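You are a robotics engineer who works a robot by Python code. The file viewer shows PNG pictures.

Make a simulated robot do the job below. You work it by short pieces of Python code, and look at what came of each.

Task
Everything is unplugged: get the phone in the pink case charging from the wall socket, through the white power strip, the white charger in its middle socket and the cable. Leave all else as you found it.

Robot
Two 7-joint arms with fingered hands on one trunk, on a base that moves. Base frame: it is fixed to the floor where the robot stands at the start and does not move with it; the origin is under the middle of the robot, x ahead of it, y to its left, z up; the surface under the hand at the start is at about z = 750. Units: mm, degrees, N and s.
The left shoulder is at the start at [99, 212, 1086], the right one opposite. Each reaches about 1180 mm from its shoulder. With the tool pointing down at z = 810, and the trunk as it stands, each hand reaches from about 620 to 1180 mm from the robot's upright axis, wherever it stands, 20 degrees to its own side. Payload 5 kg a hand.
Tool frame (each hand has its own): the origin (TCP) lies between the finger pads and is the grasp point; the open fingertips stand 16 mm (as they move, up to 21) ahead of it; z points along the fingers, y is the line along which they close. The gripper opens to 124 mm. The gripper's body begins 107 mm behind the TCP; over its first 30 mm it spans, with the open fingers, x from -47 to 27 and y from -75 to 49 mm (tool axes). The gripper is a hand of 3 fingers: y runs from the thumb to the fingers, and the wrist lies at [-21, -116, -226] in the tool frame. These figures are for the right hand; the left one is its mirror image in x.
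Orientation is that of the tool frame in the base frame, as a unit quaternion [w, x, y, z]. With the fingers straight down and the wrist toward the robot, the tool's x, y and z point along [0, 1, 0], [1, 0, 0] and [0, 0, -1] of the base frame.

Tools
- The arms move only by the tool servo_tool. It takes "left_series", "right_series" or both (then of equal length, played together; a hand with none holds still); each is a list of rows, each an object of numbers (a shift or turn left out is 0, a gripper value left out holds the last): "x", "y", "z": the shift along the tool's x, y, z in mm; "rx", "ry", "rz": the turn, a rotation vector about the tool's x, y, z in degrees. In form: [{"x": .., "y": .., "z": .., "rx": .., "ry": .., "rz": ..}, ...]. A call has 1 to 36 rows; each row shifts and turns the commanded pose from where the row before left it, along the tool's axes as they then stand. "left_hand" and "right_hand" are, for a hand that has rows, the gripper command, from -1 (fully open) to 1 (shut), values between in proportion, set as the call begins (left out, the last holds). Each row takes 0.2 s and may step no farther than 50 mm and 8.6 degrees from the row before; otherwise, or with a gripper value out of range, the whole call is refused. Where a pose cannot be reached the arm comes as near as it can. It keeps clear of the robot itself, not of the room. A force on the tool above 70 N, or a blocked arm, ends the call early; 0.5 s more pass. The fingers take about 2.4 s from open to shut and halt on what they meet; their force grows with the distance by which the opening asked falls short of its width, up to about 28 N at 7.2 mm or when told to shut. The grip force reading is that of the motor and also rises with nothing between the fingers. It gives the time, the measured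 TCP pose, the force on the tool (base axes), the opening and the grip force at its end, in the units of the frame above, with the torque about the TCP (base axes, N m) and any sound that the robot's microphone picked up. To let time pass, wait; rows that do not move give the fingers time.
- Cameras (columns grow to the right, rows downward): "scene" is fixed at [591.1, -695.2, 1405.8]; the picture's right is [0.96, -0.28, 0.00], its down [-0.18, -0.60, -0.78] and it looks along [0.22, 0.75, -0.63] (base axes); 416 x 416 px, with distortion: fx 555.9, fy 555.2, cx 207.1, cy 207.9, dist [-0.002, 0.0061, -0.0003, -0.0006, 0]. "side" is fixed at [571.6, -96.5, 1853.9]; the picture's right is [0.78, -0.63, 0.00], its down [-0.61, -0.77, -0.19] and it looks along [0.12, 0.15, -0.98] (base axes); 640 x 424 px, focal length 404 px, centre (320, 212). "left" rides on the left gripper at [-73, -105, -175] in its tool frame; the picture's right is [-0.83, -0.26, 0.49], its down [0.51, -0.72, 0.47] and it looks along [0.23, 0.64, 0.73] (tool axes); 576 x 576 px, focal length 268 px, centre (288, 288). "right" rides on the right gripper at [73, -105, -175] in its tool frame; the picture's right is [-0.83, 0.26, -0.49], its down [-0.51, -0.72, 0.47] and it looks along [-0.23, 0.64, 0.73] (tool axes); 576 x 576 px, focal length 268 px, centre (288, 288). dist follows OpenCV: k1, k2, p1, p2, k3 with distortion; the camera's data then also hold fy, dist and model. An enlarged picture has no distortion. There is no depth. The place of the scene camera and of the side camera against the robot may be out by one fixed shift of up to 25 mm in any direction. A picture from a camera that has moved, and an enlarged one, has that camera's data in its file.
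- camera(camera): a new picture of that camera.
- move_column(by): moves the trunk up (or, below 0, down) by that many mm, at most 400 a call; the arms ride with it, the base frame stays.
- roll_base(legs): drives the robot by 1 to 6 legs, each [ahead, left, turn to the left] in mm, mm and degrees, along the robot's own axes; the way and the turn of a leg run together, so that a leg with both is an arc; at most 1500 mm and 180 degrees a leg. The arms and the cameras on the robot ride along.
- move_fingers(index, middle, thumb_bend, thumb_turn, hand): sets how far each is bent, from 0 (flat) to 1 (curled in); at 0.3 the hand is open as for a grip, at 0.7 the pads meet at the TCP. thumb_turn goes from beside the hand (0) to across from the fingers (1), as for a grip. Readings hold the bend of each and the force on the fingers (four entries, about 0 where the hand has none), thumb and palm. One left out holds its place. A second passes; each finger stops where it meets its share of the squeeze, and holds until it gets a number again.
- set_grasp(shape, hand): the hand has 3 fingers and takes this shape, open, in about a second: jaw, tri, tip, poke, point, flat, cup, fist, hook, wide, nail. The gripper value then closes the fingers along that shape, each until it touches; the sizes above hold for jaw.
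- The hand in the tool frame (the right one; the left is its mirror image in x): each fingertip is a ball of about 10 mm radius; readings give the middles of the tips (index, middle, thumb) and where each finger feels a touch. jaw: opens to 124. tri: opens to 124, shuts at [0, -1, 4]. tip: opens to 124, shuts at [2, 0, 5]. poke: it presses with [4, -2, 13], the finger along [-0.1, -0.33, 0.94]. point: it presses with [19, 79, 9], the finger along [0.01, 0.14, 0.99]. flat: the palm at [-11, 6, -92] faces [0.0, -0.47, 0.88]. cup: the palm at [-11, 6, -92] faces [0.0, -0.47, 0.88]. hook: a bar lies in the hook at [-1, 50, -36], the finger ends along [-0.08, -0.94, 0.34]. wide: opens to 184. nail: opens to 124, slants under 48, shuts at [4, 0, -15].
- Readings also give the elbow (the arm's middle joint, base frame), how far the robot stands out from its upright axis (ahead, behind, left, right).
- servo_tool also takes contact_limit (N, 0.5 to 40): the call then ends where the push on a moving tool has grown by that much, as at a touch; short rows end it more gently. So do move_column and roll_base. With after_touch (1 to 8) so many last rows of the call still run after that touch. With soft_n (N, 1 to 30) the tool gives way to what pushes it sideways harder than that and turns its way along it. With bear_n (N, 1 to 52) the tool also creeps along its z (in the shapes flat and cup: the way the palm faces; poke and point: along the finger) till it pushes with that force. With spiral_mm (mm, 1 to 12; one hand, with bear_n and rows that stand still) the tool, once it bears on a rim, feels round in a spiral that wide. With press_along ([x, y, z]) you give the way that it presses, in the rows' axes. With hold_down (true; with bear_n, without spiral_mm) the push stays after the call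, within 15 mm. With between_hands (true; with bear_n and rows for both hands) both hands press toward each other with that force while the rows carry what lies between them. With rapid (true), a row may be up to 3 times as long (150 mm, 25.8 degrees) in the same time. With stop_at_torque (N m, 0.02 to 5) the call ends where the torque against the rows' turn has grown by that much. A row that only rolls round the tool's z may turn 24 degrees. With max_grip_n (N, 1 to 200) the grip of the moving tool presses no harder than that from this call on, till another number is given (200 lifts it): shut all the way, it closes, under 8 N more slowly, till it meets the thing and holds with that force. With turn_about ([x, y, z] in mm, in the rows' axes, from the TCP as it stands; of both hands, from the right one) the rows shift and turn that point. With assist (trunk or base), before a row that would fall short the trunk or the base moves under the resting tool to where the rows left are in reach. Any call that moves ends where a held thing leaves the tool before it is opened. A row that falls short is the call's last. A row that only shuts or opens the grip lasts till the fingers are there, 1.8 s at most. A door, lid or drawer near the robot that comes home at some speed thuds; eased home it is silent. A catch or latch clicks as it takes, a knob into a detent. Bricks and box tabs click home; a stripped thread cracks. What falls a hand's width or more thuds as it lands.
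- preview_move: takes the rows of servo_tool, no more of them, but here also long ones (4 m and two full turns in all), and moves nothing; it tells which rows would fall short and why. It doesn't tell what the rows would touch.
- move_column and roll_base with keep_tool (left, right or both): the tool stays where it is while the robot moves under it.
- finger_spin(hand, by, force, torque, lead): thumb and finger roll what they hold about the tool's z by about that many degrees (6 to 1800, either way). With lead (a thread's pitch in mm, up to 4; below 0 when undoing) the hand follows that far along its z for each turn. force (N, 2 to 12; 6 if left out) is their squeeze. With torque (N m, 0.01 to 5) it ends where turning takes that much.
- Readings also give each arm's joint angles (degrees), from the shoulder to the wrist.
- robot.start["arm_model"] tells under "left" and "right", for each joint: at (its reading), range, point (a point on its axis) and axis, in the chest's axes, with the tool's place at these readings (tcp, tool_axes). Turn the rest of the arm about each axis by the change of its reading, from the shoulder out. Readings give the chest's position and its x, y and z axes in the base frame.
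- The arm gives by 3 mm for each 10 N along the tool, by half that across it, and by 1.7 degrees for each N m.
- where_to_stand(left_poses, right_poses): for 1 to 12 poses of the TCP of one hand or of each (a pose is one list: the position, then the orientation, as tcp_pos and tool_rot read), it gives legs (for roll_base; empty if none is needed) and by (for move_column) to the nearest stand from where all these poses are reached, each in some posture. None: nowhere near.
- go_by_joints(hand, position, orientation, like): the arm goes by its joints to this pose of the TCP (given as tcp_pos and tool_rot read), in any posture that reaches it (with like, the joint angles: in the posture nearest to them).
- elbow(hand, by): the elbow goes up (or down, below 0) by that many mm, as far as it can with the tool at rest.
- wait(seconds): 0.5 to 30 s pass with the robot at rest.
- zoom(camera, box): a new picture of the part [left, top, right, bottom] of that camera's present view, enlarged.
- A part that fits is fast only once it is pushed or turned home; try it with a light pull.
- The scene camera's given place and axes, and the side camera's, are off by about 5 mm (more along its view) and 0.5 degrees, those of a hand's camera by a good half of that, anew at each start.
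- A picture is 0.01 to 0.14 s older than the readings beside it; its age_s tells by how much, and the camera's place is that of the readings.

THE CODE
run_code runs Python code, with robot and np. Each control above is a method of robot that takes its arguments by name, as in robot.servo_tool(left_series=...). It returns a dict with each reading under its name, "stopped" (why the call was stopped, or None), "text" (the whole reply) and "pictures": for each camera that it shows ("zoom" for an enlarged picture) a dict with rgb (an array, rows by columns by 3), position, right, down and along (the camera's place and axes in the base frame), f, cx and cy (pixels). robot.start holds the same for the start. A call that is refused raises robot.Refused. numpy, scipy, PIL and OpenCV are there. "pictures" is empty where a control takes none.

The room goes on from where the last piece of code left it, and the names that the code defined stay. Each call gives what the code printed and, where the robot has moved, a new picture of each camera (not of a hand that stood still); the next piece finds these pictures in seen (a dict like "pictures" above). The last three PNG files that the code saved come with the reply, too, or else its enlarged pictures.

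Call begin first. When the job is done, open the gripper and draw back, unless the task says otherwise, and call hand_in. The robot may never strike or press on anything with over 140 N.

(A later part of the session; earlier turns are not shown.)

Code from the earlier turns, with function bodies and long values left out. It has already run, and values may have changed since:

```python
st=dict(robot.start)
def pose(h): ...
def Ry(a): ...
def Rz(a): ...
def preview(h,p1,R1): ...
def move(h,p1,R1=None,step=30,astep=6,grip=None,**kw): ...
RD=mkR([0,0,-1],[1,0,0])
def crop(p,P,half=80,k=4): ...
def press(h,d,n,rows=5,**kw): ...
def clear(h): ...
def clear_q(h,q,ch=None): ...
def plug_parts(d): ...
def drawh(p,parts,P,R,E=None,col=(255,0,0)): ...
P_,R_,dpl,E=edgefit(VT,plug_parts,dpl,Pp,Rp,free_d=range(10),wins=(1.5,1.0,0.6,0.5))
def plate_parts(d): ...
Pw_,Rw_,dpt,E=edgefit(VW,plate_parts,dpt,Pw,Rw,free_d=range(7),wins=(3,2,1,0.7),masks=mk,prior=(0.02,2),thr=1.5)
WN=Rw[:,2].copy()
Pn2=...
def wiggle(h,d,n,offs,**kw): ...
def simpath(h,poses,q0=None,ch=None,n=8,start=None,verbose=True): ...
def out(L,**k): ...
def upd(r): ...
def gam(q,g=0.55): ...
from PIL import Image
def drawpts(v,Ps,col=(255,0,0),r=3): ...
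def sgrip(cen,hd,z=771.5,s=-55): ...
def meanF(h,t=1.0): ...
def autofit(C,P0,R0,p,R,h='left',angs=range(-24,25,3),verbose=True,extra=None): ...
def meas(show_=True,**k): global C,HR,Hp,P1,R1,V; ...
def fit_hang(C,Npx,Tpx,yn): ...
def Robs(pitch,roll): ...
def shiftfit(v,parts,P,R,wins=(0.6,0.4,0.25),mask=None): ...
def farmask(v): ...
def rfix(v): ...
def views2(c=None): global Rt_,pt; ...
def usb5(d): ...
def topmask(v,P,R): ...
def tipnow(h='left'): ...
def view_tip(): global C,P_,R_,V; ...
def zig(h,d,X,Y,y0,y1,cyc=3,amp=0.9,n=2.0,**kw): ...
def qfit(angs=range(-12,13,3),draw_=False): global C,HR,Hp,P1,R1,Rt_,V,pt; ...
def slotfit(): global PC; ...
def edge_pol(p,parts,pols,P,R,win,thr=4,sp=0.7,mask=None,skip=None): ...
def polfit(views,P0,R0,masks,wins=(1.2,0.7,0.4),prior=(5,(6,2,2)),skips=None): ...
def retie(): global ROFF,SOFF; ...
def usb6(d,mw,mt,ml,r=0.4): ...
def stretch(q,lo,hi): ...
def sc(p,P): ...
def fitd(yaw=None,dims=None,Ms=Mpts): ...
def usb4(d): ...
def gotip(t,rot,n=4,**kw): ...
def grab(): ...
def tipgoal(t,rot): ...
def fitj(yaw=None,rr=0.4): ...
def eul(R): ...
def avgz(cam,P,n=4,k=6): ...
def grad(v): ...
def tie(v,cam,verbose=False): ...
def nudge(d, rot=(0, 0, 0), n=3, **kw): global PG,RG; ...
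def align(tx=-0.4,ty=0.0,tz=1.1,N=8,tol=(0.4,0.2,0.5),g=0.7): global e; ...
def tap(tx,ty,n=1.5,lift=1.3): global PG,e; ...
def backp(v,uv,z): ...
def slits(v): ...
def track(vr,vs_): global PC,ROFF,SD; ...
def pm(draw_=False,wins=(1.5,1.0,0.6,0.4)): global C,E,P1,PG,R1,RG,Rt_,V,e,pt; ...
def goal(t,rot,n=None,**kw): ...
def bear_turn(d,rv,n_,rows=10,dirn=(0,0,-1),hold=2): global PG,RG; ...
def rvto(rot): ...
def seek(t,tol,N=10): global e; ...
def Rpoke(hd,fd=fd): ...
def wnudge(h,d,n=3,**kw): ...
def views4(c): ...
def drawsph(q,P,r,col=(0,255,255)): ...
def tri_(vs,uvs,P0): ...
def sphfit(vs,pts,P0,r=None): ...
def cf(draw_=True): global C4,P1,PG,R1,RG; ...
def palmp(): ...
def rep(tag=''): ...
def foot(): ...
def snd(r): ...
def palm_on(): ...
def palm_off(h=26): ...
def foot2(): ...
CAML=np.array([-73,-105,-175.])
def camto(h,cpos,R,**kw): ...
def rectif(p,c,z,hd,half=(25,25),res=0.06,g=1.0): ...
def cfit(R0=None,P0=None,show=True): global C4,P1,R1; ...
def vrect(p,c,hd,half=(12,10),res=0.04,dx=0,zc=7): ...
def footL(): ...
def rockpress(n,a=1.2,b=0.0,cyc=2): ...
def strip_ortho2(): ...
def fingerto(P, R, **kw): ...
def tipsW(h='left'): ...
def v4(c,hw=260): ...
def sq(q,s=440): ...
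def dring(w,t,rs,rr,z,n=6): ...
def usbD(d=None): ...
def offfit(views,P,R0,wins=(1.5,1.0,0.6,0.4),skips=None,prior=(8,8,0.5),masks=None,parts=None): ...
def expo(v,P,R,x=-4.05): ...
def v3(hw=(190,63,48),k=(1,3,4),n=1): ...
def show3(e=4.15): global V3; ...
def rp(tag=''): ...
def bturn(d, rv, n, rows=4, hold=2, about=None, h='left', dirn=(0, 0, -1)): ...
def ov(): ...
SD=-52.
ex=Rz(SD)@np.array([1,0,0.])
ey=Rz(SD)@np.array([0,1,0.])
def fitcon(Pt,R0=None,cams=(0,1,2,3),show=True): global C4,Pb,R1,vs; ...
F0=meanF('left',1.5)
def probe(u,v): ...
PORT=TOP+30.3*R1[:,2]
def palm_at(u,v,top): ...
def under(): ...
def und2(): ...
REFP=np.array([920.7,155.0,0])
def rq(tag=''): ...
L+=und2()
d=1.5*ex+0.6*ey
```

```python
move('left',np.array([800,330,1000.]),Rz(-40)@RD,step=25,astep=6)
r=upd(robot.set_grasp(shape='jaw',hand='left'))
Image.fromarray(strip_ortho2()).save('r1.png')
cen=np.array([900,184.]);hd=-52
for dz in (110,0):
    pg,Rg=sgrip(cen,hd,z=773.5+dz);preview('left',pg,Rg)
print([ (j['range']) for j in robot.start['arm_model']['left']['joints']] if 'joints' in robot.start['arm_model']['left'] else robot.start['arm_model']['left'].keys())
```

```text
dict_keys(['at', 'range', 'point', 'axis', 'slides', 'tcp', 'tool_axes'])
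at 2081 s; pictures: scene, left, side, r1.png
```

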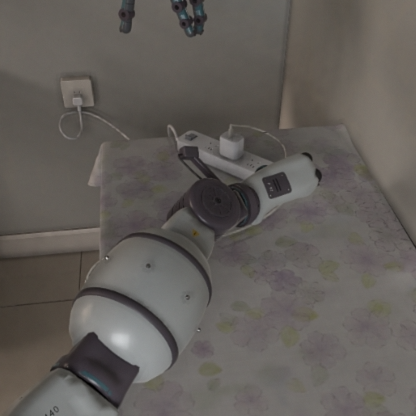

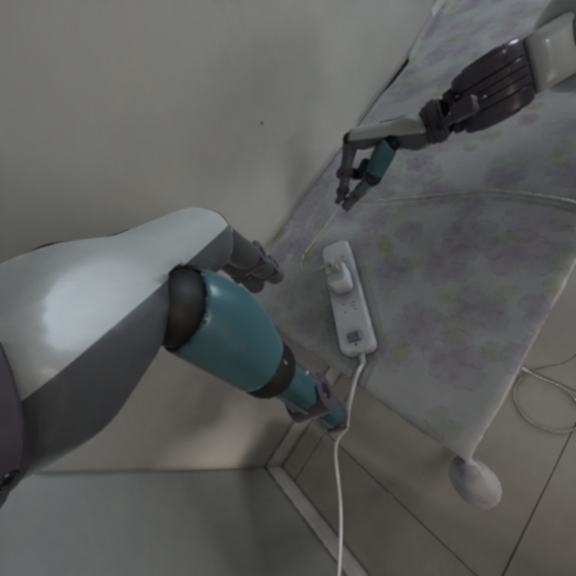

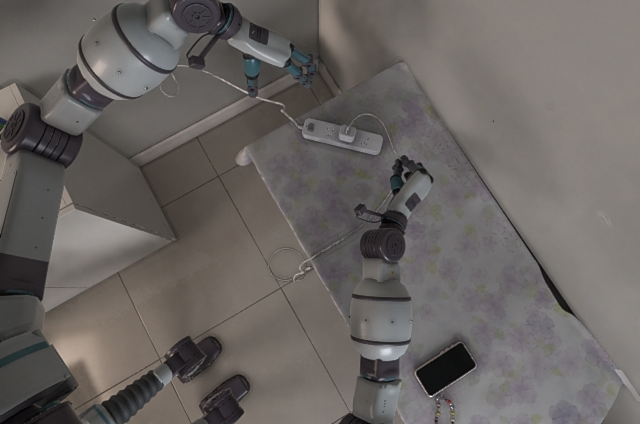

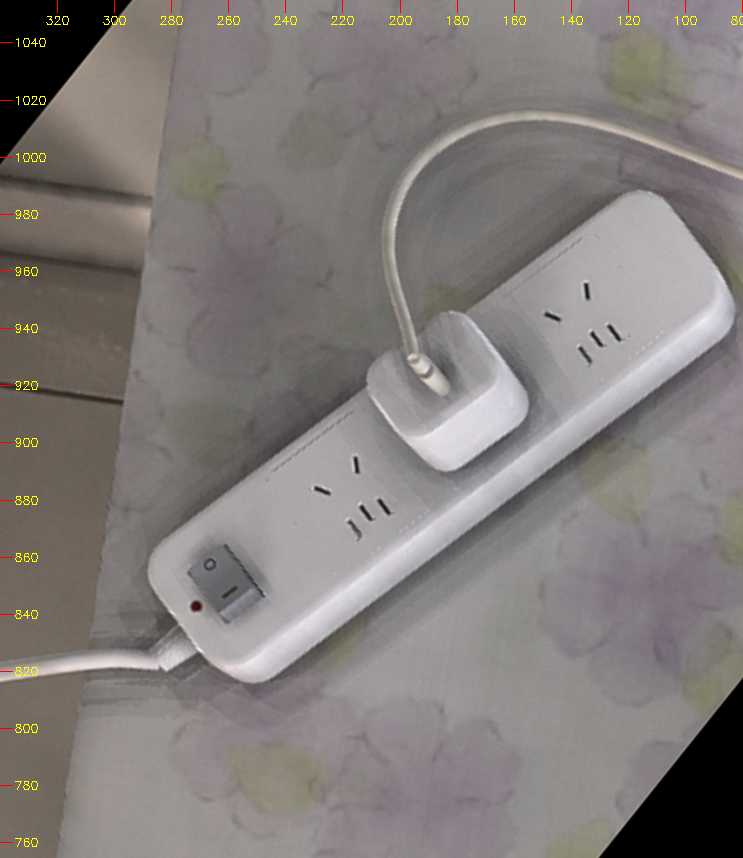

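```python
print(robot.start['arm_model']['left']['range'])
cen=np.array([902,187.]);hd=-53.5
for tilt in (0,20):
    pg,Rg=sgrip(cen,hd,z=773.5)
    Rg=Rg@Ry(tilt)
    print(tilt,simpath('left',[(pg+[0,0,110],Rg),(pg,Rg)]))
    Rg=sgrip(cen,hd,z=773.5)[1]@Ry(-tilt)
    print(-tilt,simpath('left',[(pg+[0,0,110],Rg),(pg,Rg)]))
```

```text
[[-66.0, 170.0], [-23.0, 147.0], [-147.0, 147.0], [2.0, 144.0], [-164.0, 164.0], [-115.0, 115.0], [-172.0, 172.0]]
  fail at 0.875 toward [869.28 231.21 883.5 ] [ 109.15   32.45  -52.48   43.25   96.46 -113.   -102.8 ]
0 None
  fail at 0.875 toward [869.28 231.21 883.5 ] [ 109.15   32.45  -52.48   43.25   96.46 -113.   -102.8 ]
0 None
[869. 231. 884.] [ 107.   32.  -53.   42.  100. -113. -136.] {'cab': 199, 'items': 108, 'table': 256, 'wallL': 316} [ 488.  339. 1058.]
[869. 231. 774.] [ 102.   29.  -55.   36.   97. -108. -144.] {'cab': 307, 'items': 254, 'table': 175, 'wallL': 385} [ 486.  321. 1018.]
20 [ 102.37   29.18  -54.86   35.62   97.39 -107.52 -143.78]
  fail at 0.625 toward [869.28 231.21 883.5 ] [ 107.61   36.55  -47.92   50.01   93.39 -109.72  -72.96]
-20 None
at 2081 s; pictures: none, as the robot has not moved
```

```python
r=upd(robot.set_grasp(shape='tri',hand='left'))
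CH=np.array([906.,172.5]);Rg=Rz(-53.5)@RD;pg=np.r_[CH,806.]
simpath('left',[(pg+[0,0,110],Rg),(pg,Rg),(np.array([932,203,806.]),Rz(12)@RD)])
move('left',pg+[0,0,110],Rg,step=25,grip=-0.1)
move('left',pg,Rg,step=6,contact_limit=2.5)
print(st['left_width'],pose('left')[0])
c=np.r_[CH,810]
out([gam(avgz('right',c,1,k=2),0.7),gam(avgz('scene',c,3,k=5),0.7),gam(avgz('left',c,1,k=2.5),0.7),gam(avgz('side',c,2,k=6),0.7)],ncol=2)
```

```text
[906. 172. 916.] [ 99.  38. -45.  70.  81. -78. -33.] {'cab': 204, 'items': 112, 'table': 252, 'wallL': 320} [ 444.  385. 1012.]
[906. 172. 806.] [ 92.  37. -45.  68.  80. -71. -38.] {'cab': 222, 'items': 201, 'table': 176, 'wallL': 413} [428. 380. 966.]
[932. 203. 806.] [ 90.  37. -49.  80.  36. -74.  42.] {'cab': 198, 'items': 181, 'table': 171, 'wallL': 403} [418. 383. 953.]
MISS left 3.1 0.3
68.1 [906.7 172.5 804.7]
at 2090 s; pictures: scene, left, side, v267.png
```

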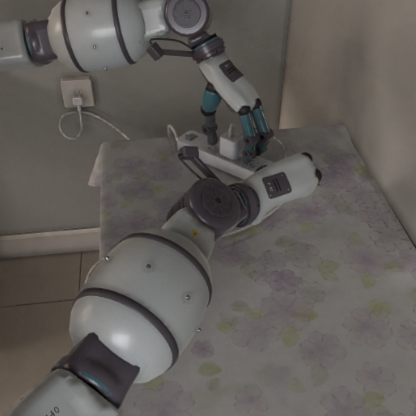

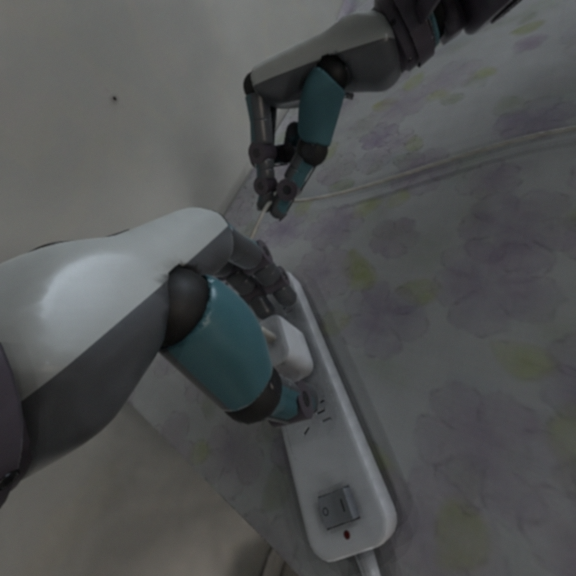

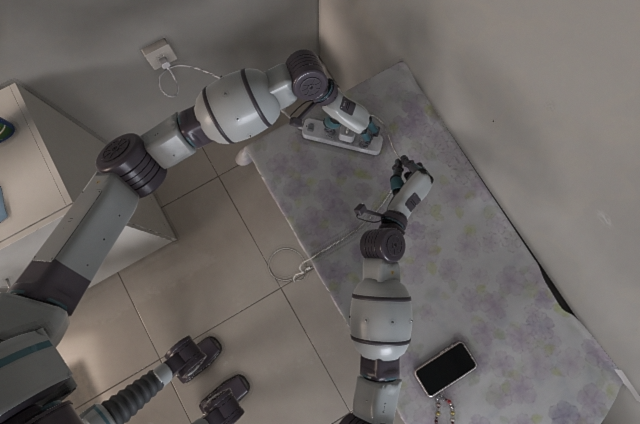

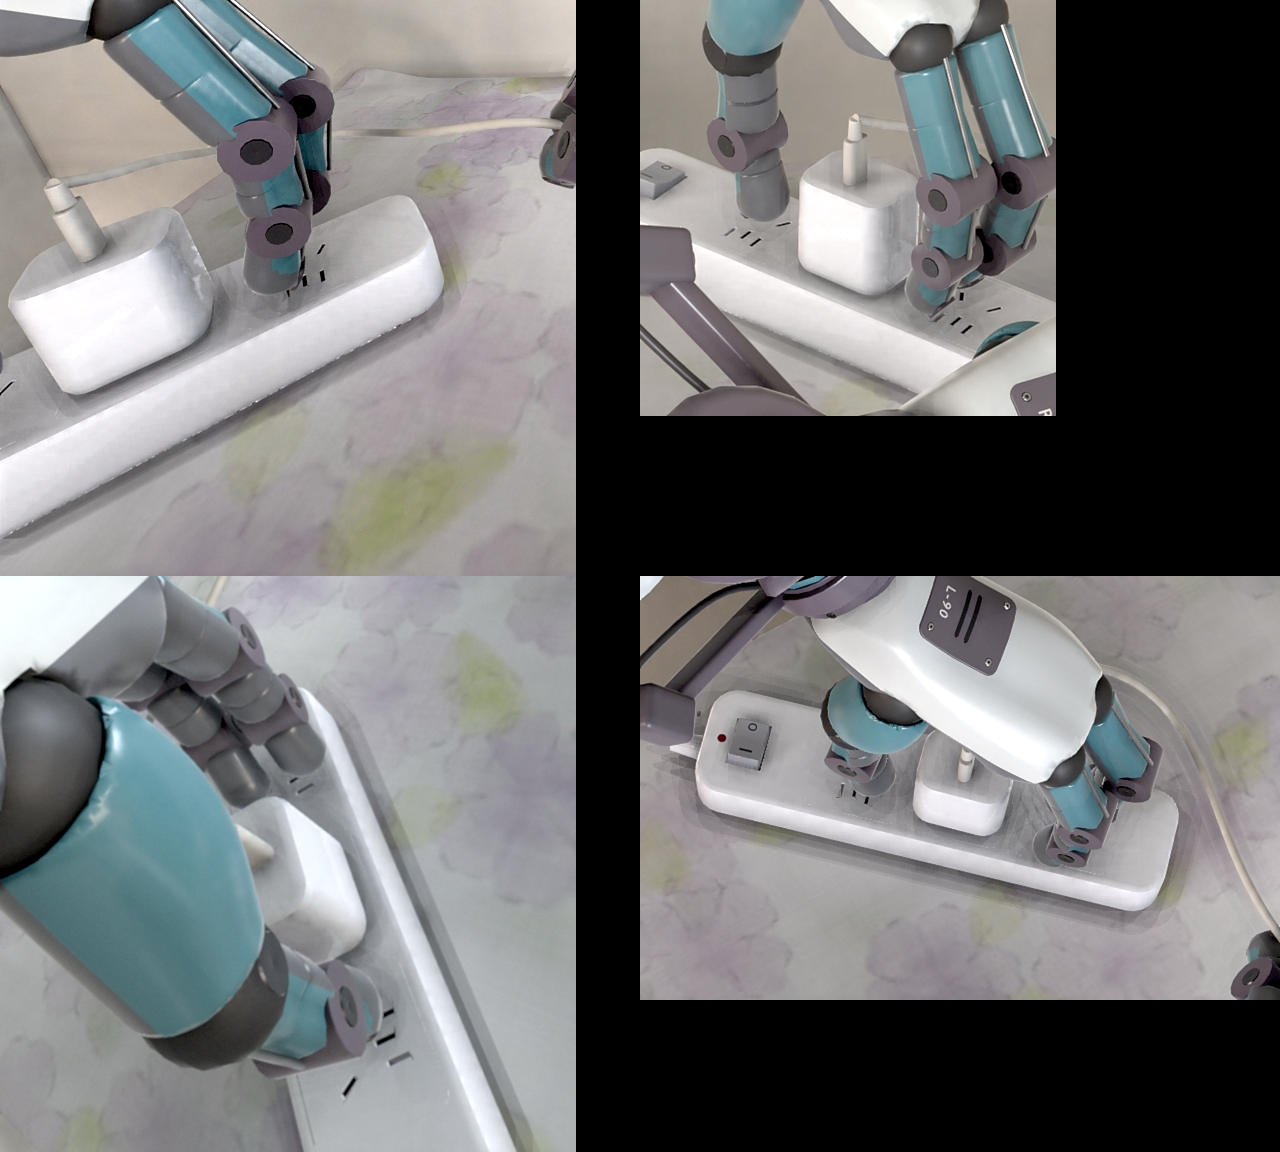

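```python
F0=meanF('left',0.8)
r=upd(robot.servo_tool(left_series=[{}]*8,left_hand=0.5,max_grip_n=14));print(st['left_width'],st['left_finger forces'],meanF('left',0.6)-F0)
def lt(xy,hd):
    move('left',np.r_[xy,804.5],Rz(hd)@RD,step=3,astep=2,contact_limit=8);print((meanF('left',0.6)-F0).round(2),st['left_moment'],st['left_width'],st['right_ft_force'])
lt((915,185),-30)
pr,Rr=pose('right');move('right',np.array([990,60,820.]),Rr,step=6,contact_limit=3)
lt((924,197),-8)
Image.fromarray(strip_ortho2()).save('r1.png')
```

```text
35.4 [1.6, 5.8, 0.0, 0.0, 7.7, 0.0] [-0.5   0.53 -0.37]
[-0.13  0.43 -0.85] [-0.04, -0.04, -0.04] 35.6 [0.0, -0.7, -0.2]
[-0.34  1.21 -0.1 ] [0.07, -0.01, -0.15] 33.6 [0.7, -0.4, -0.5]
at 2103 s; pictures: scene, right, left, side, r1.png
```

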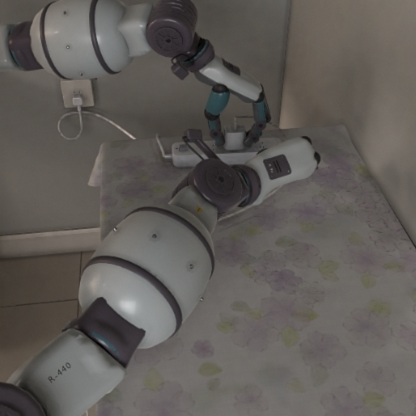

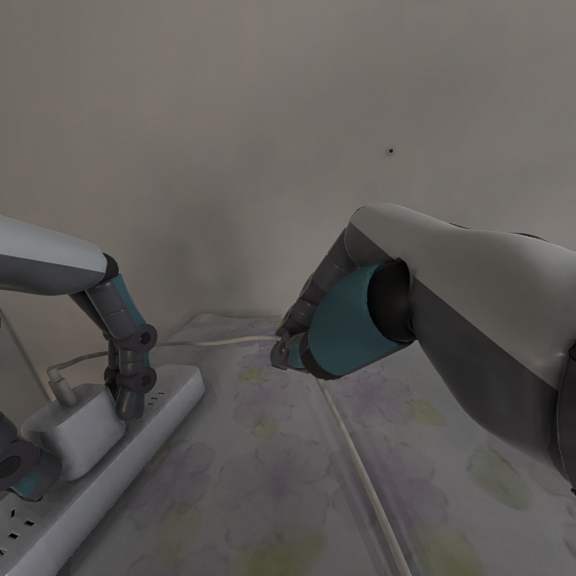

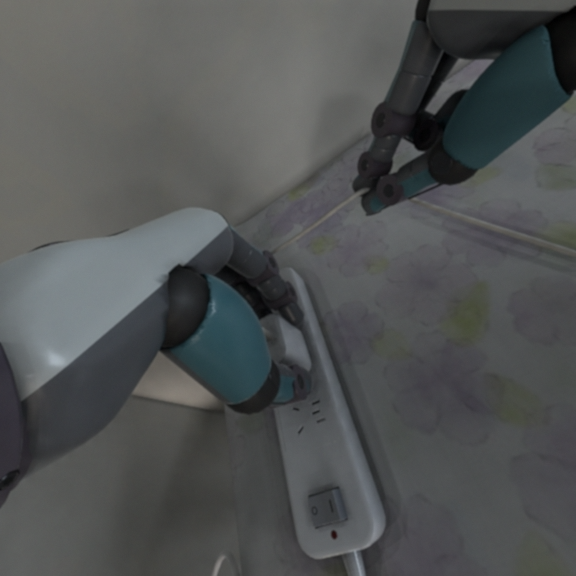

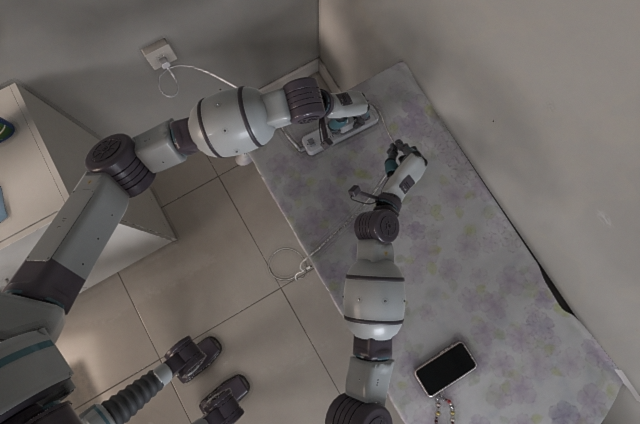

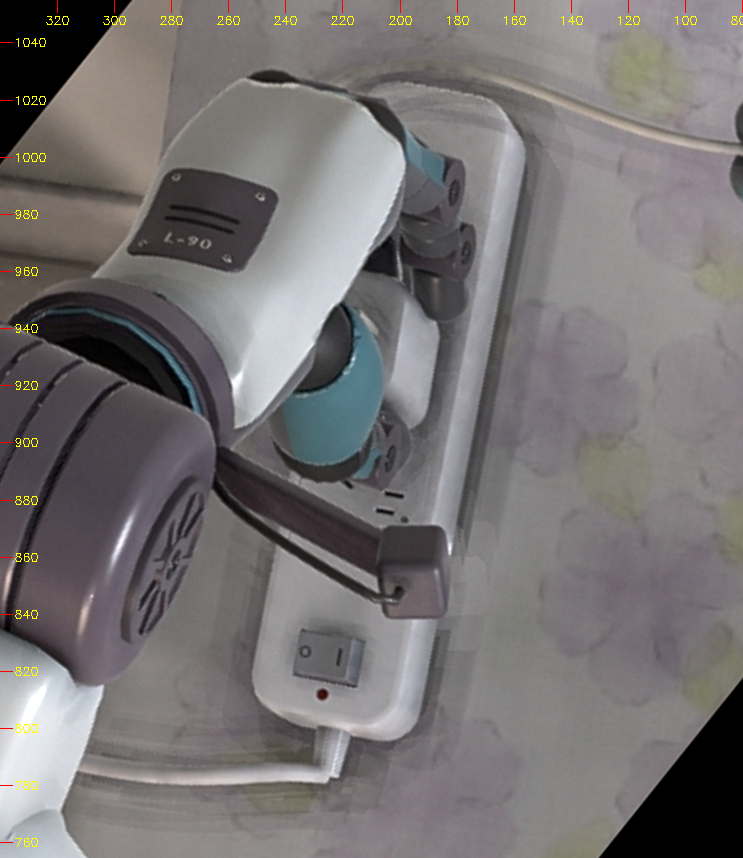

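```python
move('right',np.array([995,85,822.]),Rr,step=6,contact_limit=3)
lt((929,203),11)
press('left',(0,0,-1),3,rows=6)
r=upd(robot.servo_tool(left_series=[{}]*6,left_hand=-0.1));print(st['left_width'])
wnudge('left',[0,0,8],3);wnudge('left',[0,0,90],10,contact_limit=3)
move('left',np.array([800,330,950.]),Rz(5)@RD,step=25)
a_=strip_ortho2();upd(robot.wait(seconds=10));b_=strip_ortho2()
Image.fromarray(np.hstack([a_,b_])).save('r1.png')
```

```text
[ 0.09  1.22 -0.6 ] [0.02, -0.1, -0.15] 33.9 [-0.1, 0.9, 0.4]
66.8
at 2130 s; pictures: scene, right, left, side, r1.png
```

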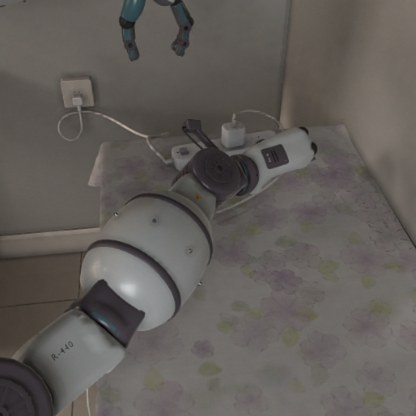

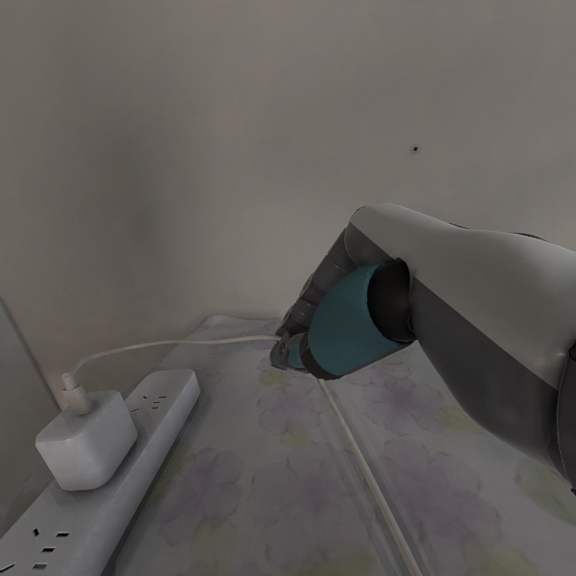

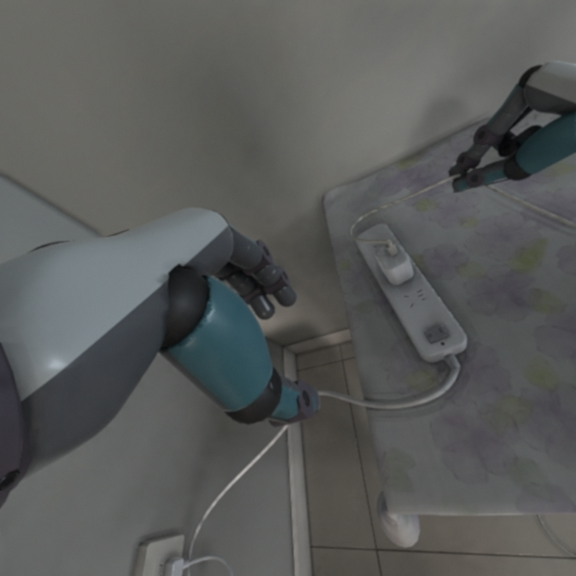

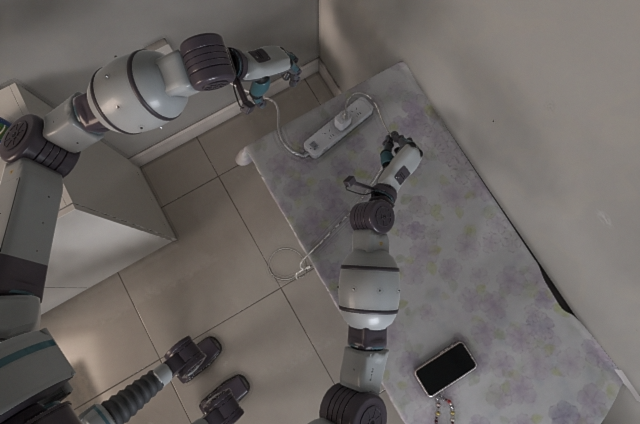

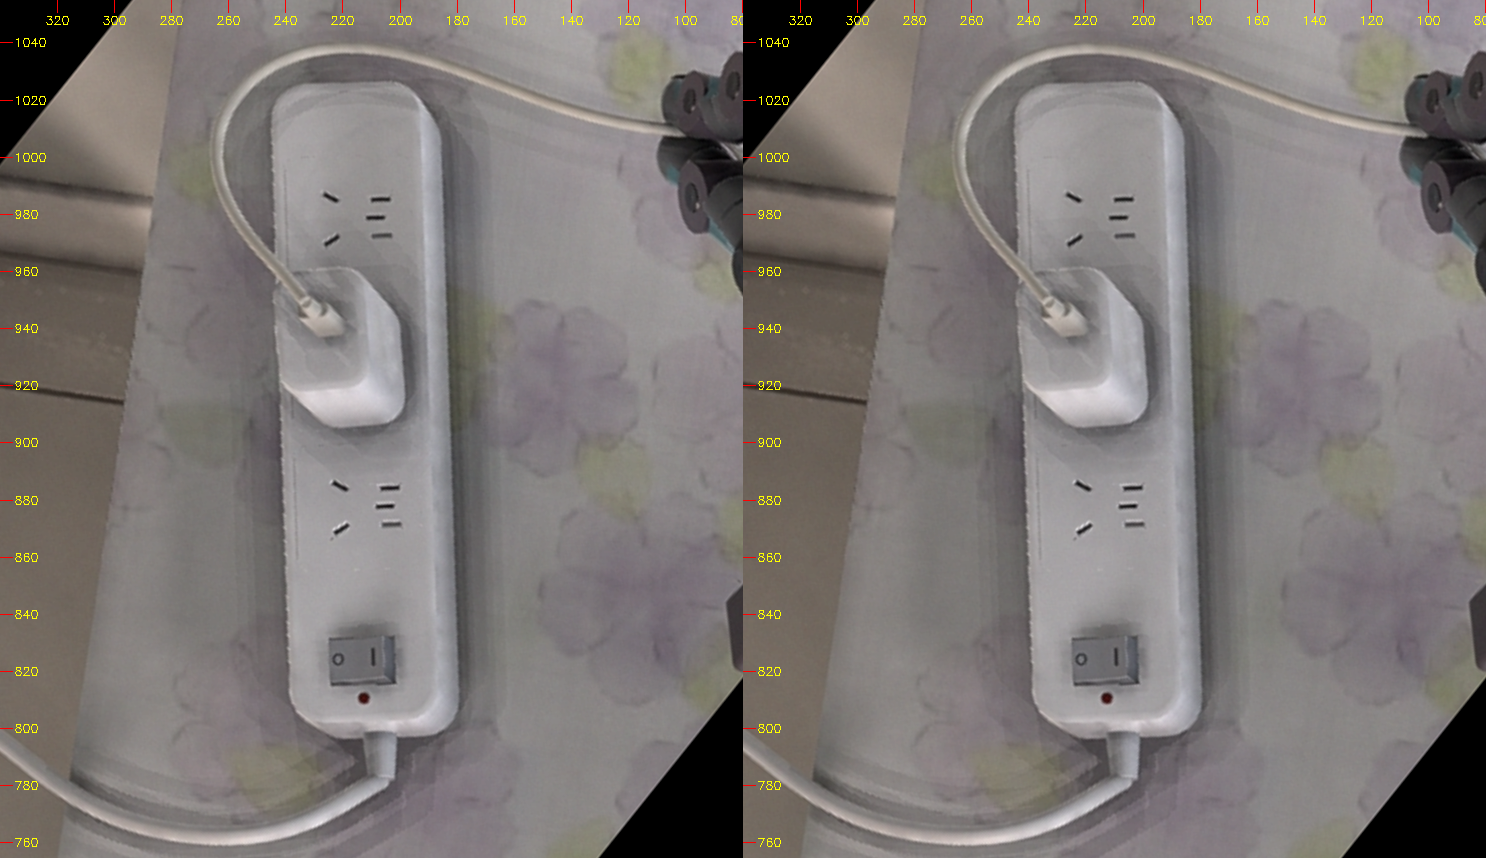

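```python
r=upd(robot.set_grasp(shape='poke',hand='left'))
Rp=Rpoke(-8)
SW=np.array([822.3,203.5,789.])
fingerto(SW+[0,0,70],Rp,step=25,astep=6)
fingerto(SW+[0,0,18],Rp,step=6,contact_limit=2)
T=tipsW();print(T[0])
V=v4(SW+[0,0,8]);out([drawpts(drawsph(q,T[0],9.5),[SW]) for q in V],ncol=2)
```

```text
[827.41 204.85 806.23]
at 2136 s; pictures: scene, left, side, v268.png
```

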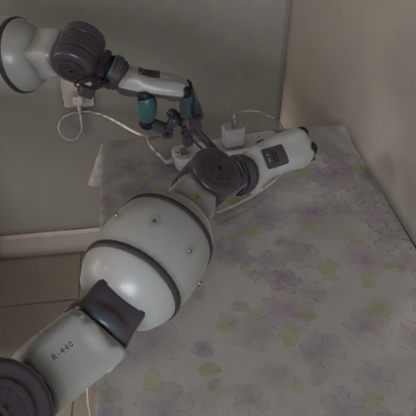

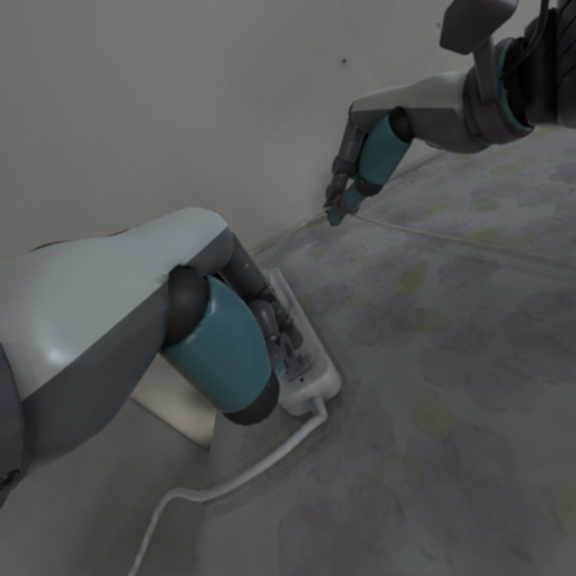

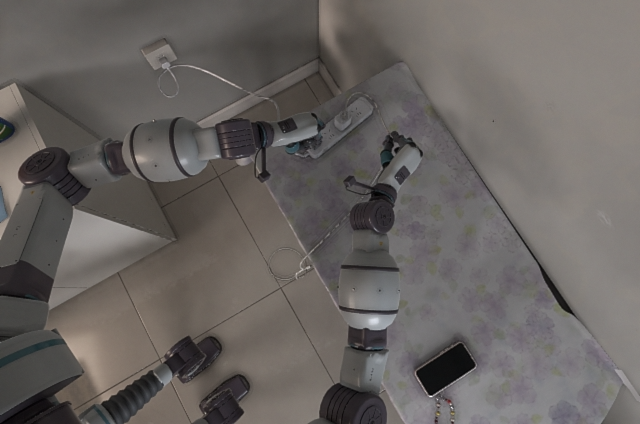

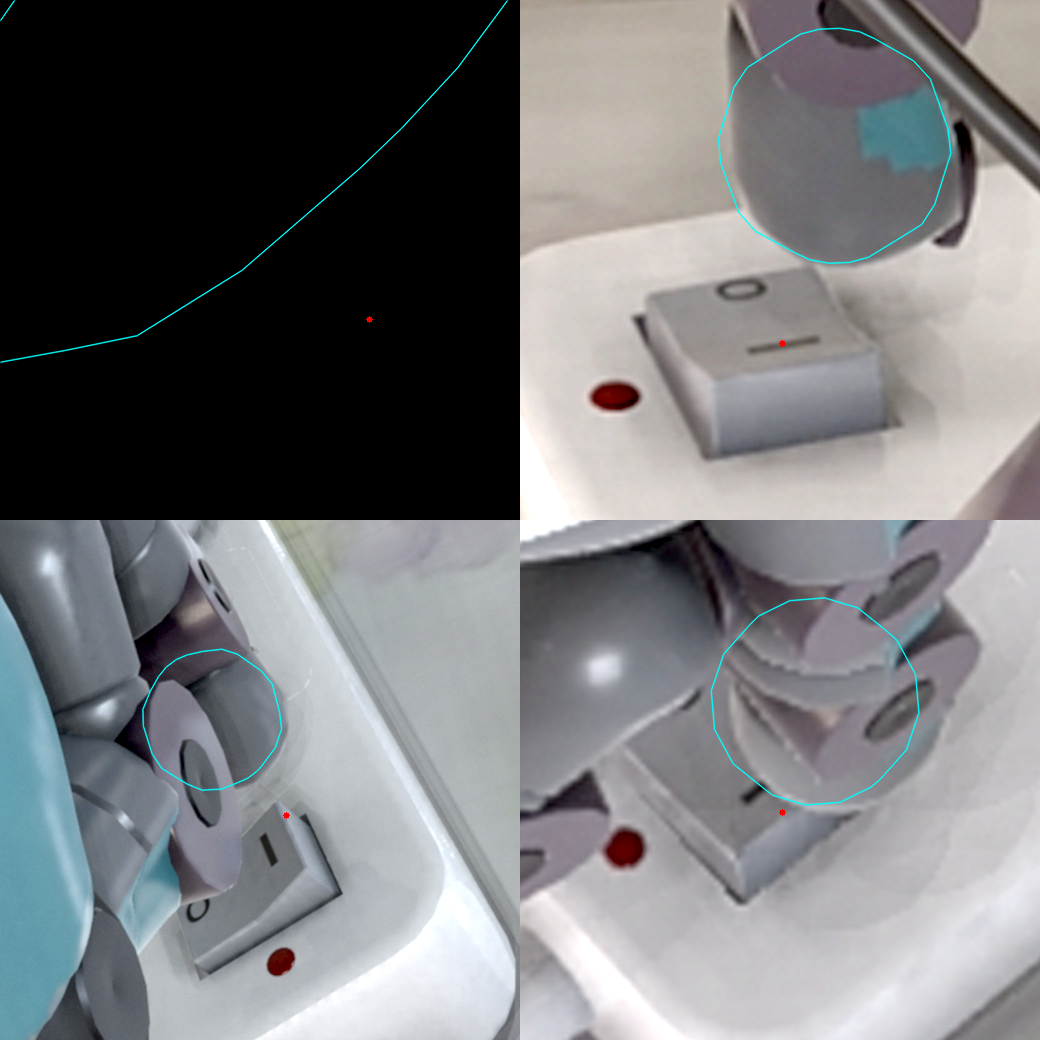

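```python
wnudge('left',[-6.2,0,0],3)
F0=meanF('left',0.8)
r=wnudge('left',[0,0,-12],8,contact_limit=1.5);print(tipsW()[0])
for n in (3,6):
    r=press('left',(0,0,-1),n,rows=6);print(n,tipsW()[0],np.array(st['left_mean force'])-F0)
wnudge('left',[0,0,8],4);wnudge('left',[0,0,30],3)
V=v4(SW+[0,0,0]);out(V[1:],ncol=3)
```

```text
>> ['heard: click'] 2140.9
STOPPED stopped in row 8 (left hand): the force on the tool changed by as much as was asked; the commanded pose now lies on the row's line, as far along as the tool got
[819.6  205.35 795.59]
3 [822.51 206.13 791.28] [0.61 0.12 1.76]
6 [820.19 205.08 788.36] [ 0.36 -0.09  3.95]
at 2147 s; pictures: scene, left, side, v269.png
```

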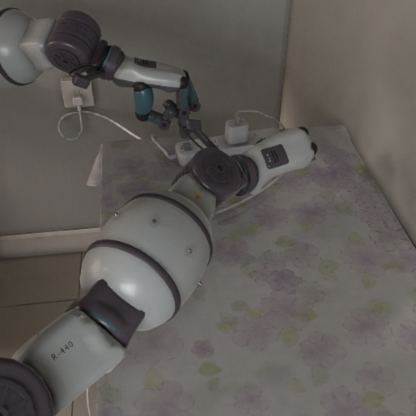

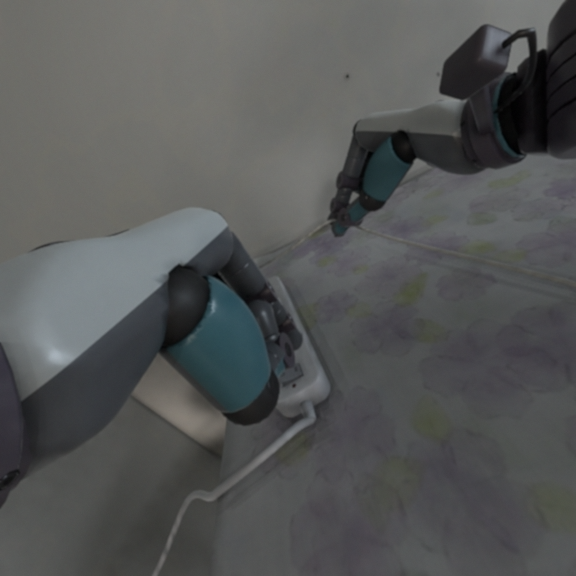

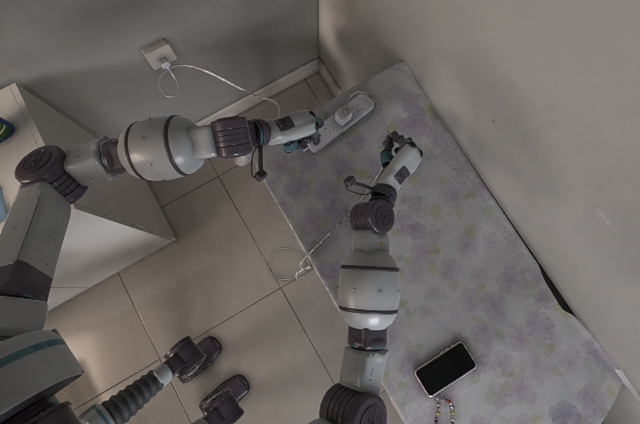

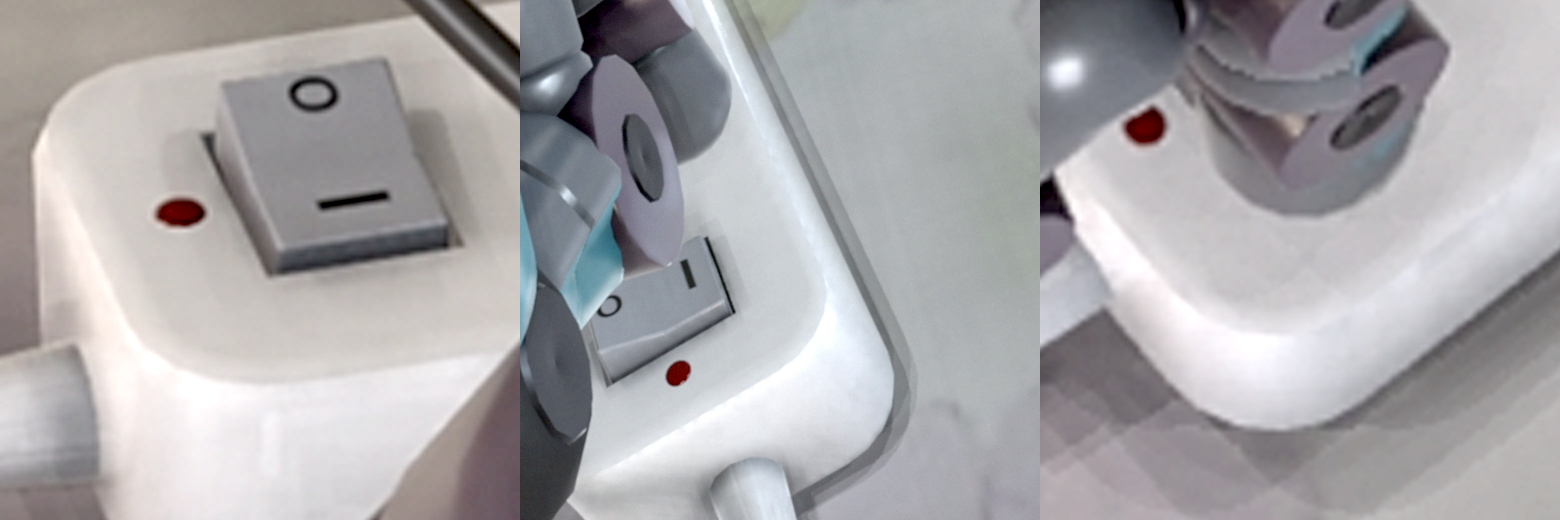

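```python
move('left',np.array([760,400,950.]),Rz(5)@RD,step=25,astep=6)
upd(robot.wait(seconds=2))
led=np.array([812,214,780.])
a_=avgz('side',led,3);b_=avgz('scene',led,3)
w=np.array([653,825,630.])
out([a_,b_,gam(avgz('scene',w,6),0.8),gam(avgz('side',w,4),0.8)],ncol=2)
Image.fromarray(strip_ortho2()).save('r1.png')
```

```text
at 2152 s; pictures: scene, left, side, v270.png, r1.png
```

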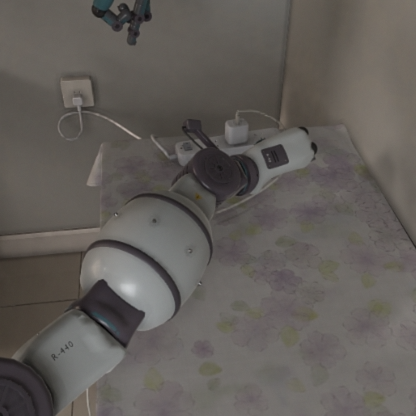

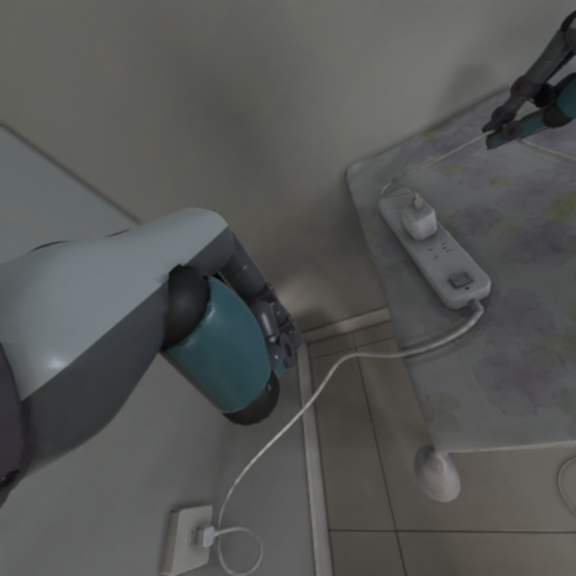

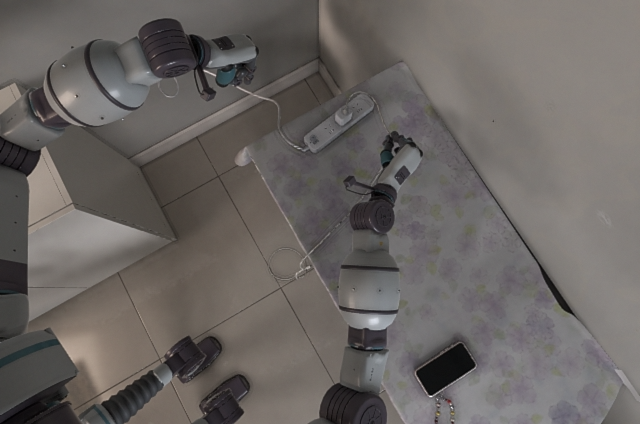

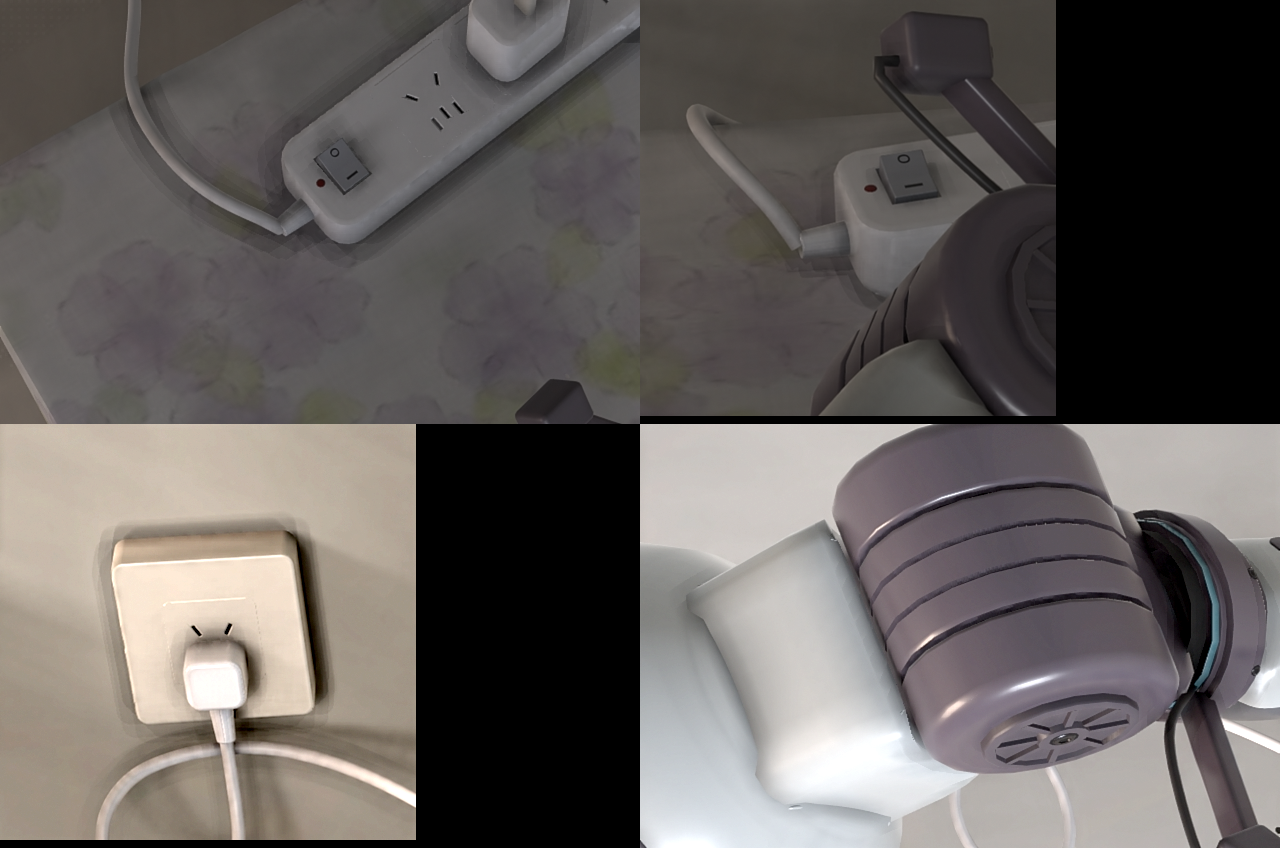

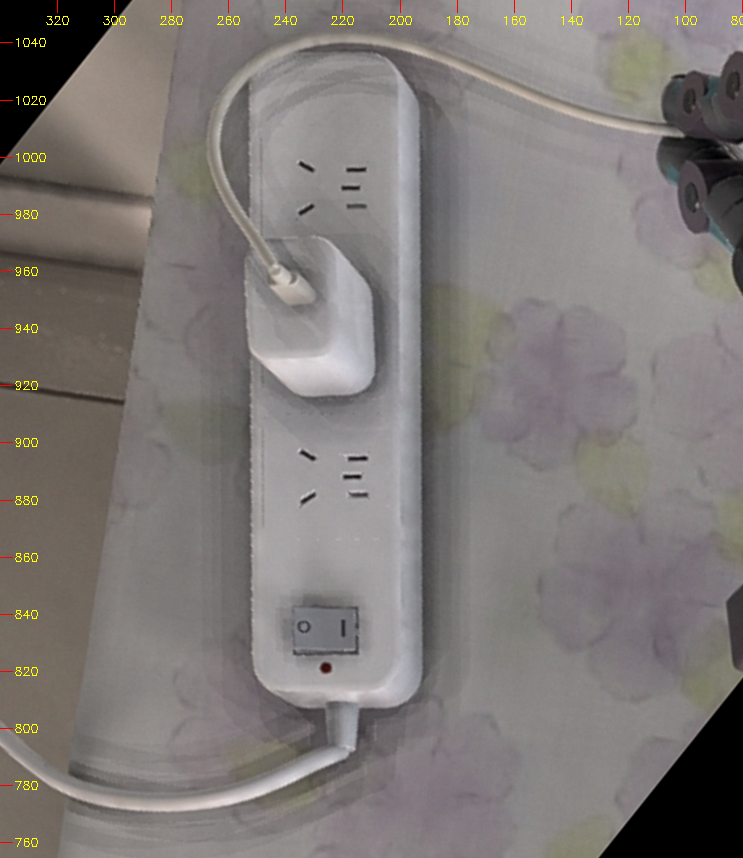

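```python
print(Pw_,Rw_.round(3) if 'Rw_' in globals() else None, WN, dpl, dpt)
r=upd(robot.set_grasp(shape='fist',hand='left'))
print(st['left_joint angles'])
for hd,pitch,cp in [(-20,10,(660,770,830)),(-40,10,(660,770,830)),(0,10,(640,740,830))]:
    R_=Rz(hd)@Ry(pitch)@RD;p_=np.array(cp)-R_@CAML;print(hd,p_);simpath('left',[(p_,R_)])
```

```text
[653.05 814.3  620.4 ] [[-0.    0.99  0.13]
 [-0.   -0.13  0.99]
 [ 1.    0.    0.  ]] [0.13 0.99 0.  ] [26.15 28.17 25.59  7.06  2.64 13.77  5.94  4.57 34.06  0.02] [85.98 85.86 27.14  6.01  1.74 11.49 -0.26]
[80.2, 67.3, -32.6, 101.2, 60.3, -75.9, 27.4]
-20 [753.58 813.62 639.43]
  fail at 0.875 toward [753.58 813.62 639.43] [ 84.83  56.3  -33.65  35.37  81.71 -65.6  -49.81]
-40 [762.86 778.99 639.43]
  fail at 0.875 toward [762.86 778.99 639.43] [ 88.39  53.72 -34.99  31.21  84.44 -71.45 -65.68]
0 [713.02 813.   639.43]
  fail at 1.0 toward [713.02 813.   639.43] [ 81.98  57.1  -32.97  30.94  79.79 -59.77 -40.76]
at 2153 s; pictures: scene, side
```

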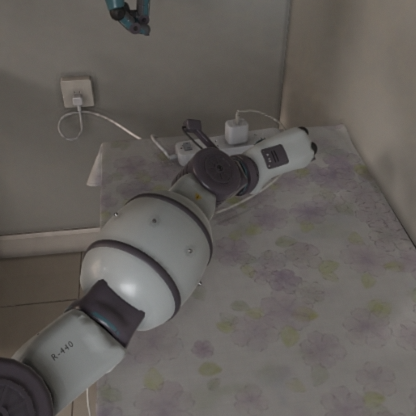

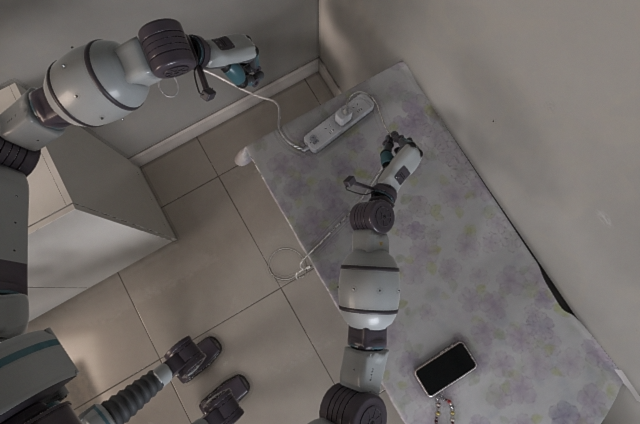

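```python
Pw0=np.array([653,814,620.])
res=[]
for hd in (-30,-10,10,30,50):
  for pitch in (0,15,30):
    for cp in [(620,740,930),(640,720,900),(600,760,980),(640,690,880)]:
        R_=Rz(hd)@Ry(pitch)@RD;p_=np.array(cp)-R_@CAML
        d=R_.T@(Pw0-cp);d/=np.linalg.norm(d)
        u=288+268*(d@[-0.83,-0.26,0.49])/(d@[0.23,0.64,0.73]);v=288+268*(d@[0.51,-0.72,0.47])/(d@[0.23,0.64,0.73])
        if not(330<u<540 and 60<v<540) and not(100<u<540 and 440<v<540): continue
        wd=(np.array([653,840,0])-p_)@WN
        if wd<60: continue
        q=simpath('left',[(p_,R_)],verbose=False) if wd>60 else None
        if q is None: continue
        cl,el=clear_q('left',q,None)
        res.append((hd,pitch,cp,round(u),round(v),round(wd),np.round(p_),cl))
for r_ in res: print(r_)
```

```text
fail at 1.0 toward [747.43 750.72 755.  ] [ 84.99  59.55 -30.    37.89  90.91 -71.74 -62.79]
  fail at 1.0 toward [725.11 755.16 703.79] [ 88.43  56.56 -36.15  33.94  80.51 -74.5  -60.06]
  fail at 1.0 toward [725.11 725.16 683.79] [ 83.26  58.01 -35.91  41.4   82.07 -72.32 -55.13]
(-10, 0, (640, 690, 880), 321, 530, 82, array([756., 744., 705.]), {'cab': 155, 'items': 81, 'table': 357, 'wallL': 6})
at 2153 s; pictures: none, as the robot has not moved
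```

```python
move('left',np.array([800,300,930.]),Rz(-10)@RD,step=25,astep=6)
r=upd(robot.elbow(hand='left',by=-150));print(st['left_elbow'],clear('left'))
a_=gam(crop(avgz('side',Pw0,6),Pw0,90,5),0.8);b_=gam(crop(avgz('scene',Pw0,6),Pw0,90,5),0.8)
print(Pn2 if 'Pn2' in globals() else None)
out([drawh(drawh(q,plate_parts(dpt),Pw_,Rw_,col=(0,255,255)),plug_parts(dpl)[:2],Pw_,Rw_) for q in (a_,b_)],ncol=2)
out([a_,b_],ncol=2)
```

```text
MISS left 3.1 0.5
[363.0, 356.7, 859.9] {'cab': 140, 'items': 183, 'table': 215, 'wallL': 423}
[644.75 758.72 617.2 ]
at 2157 s; pictures: scene, left, side, v271.png, v272.png
```

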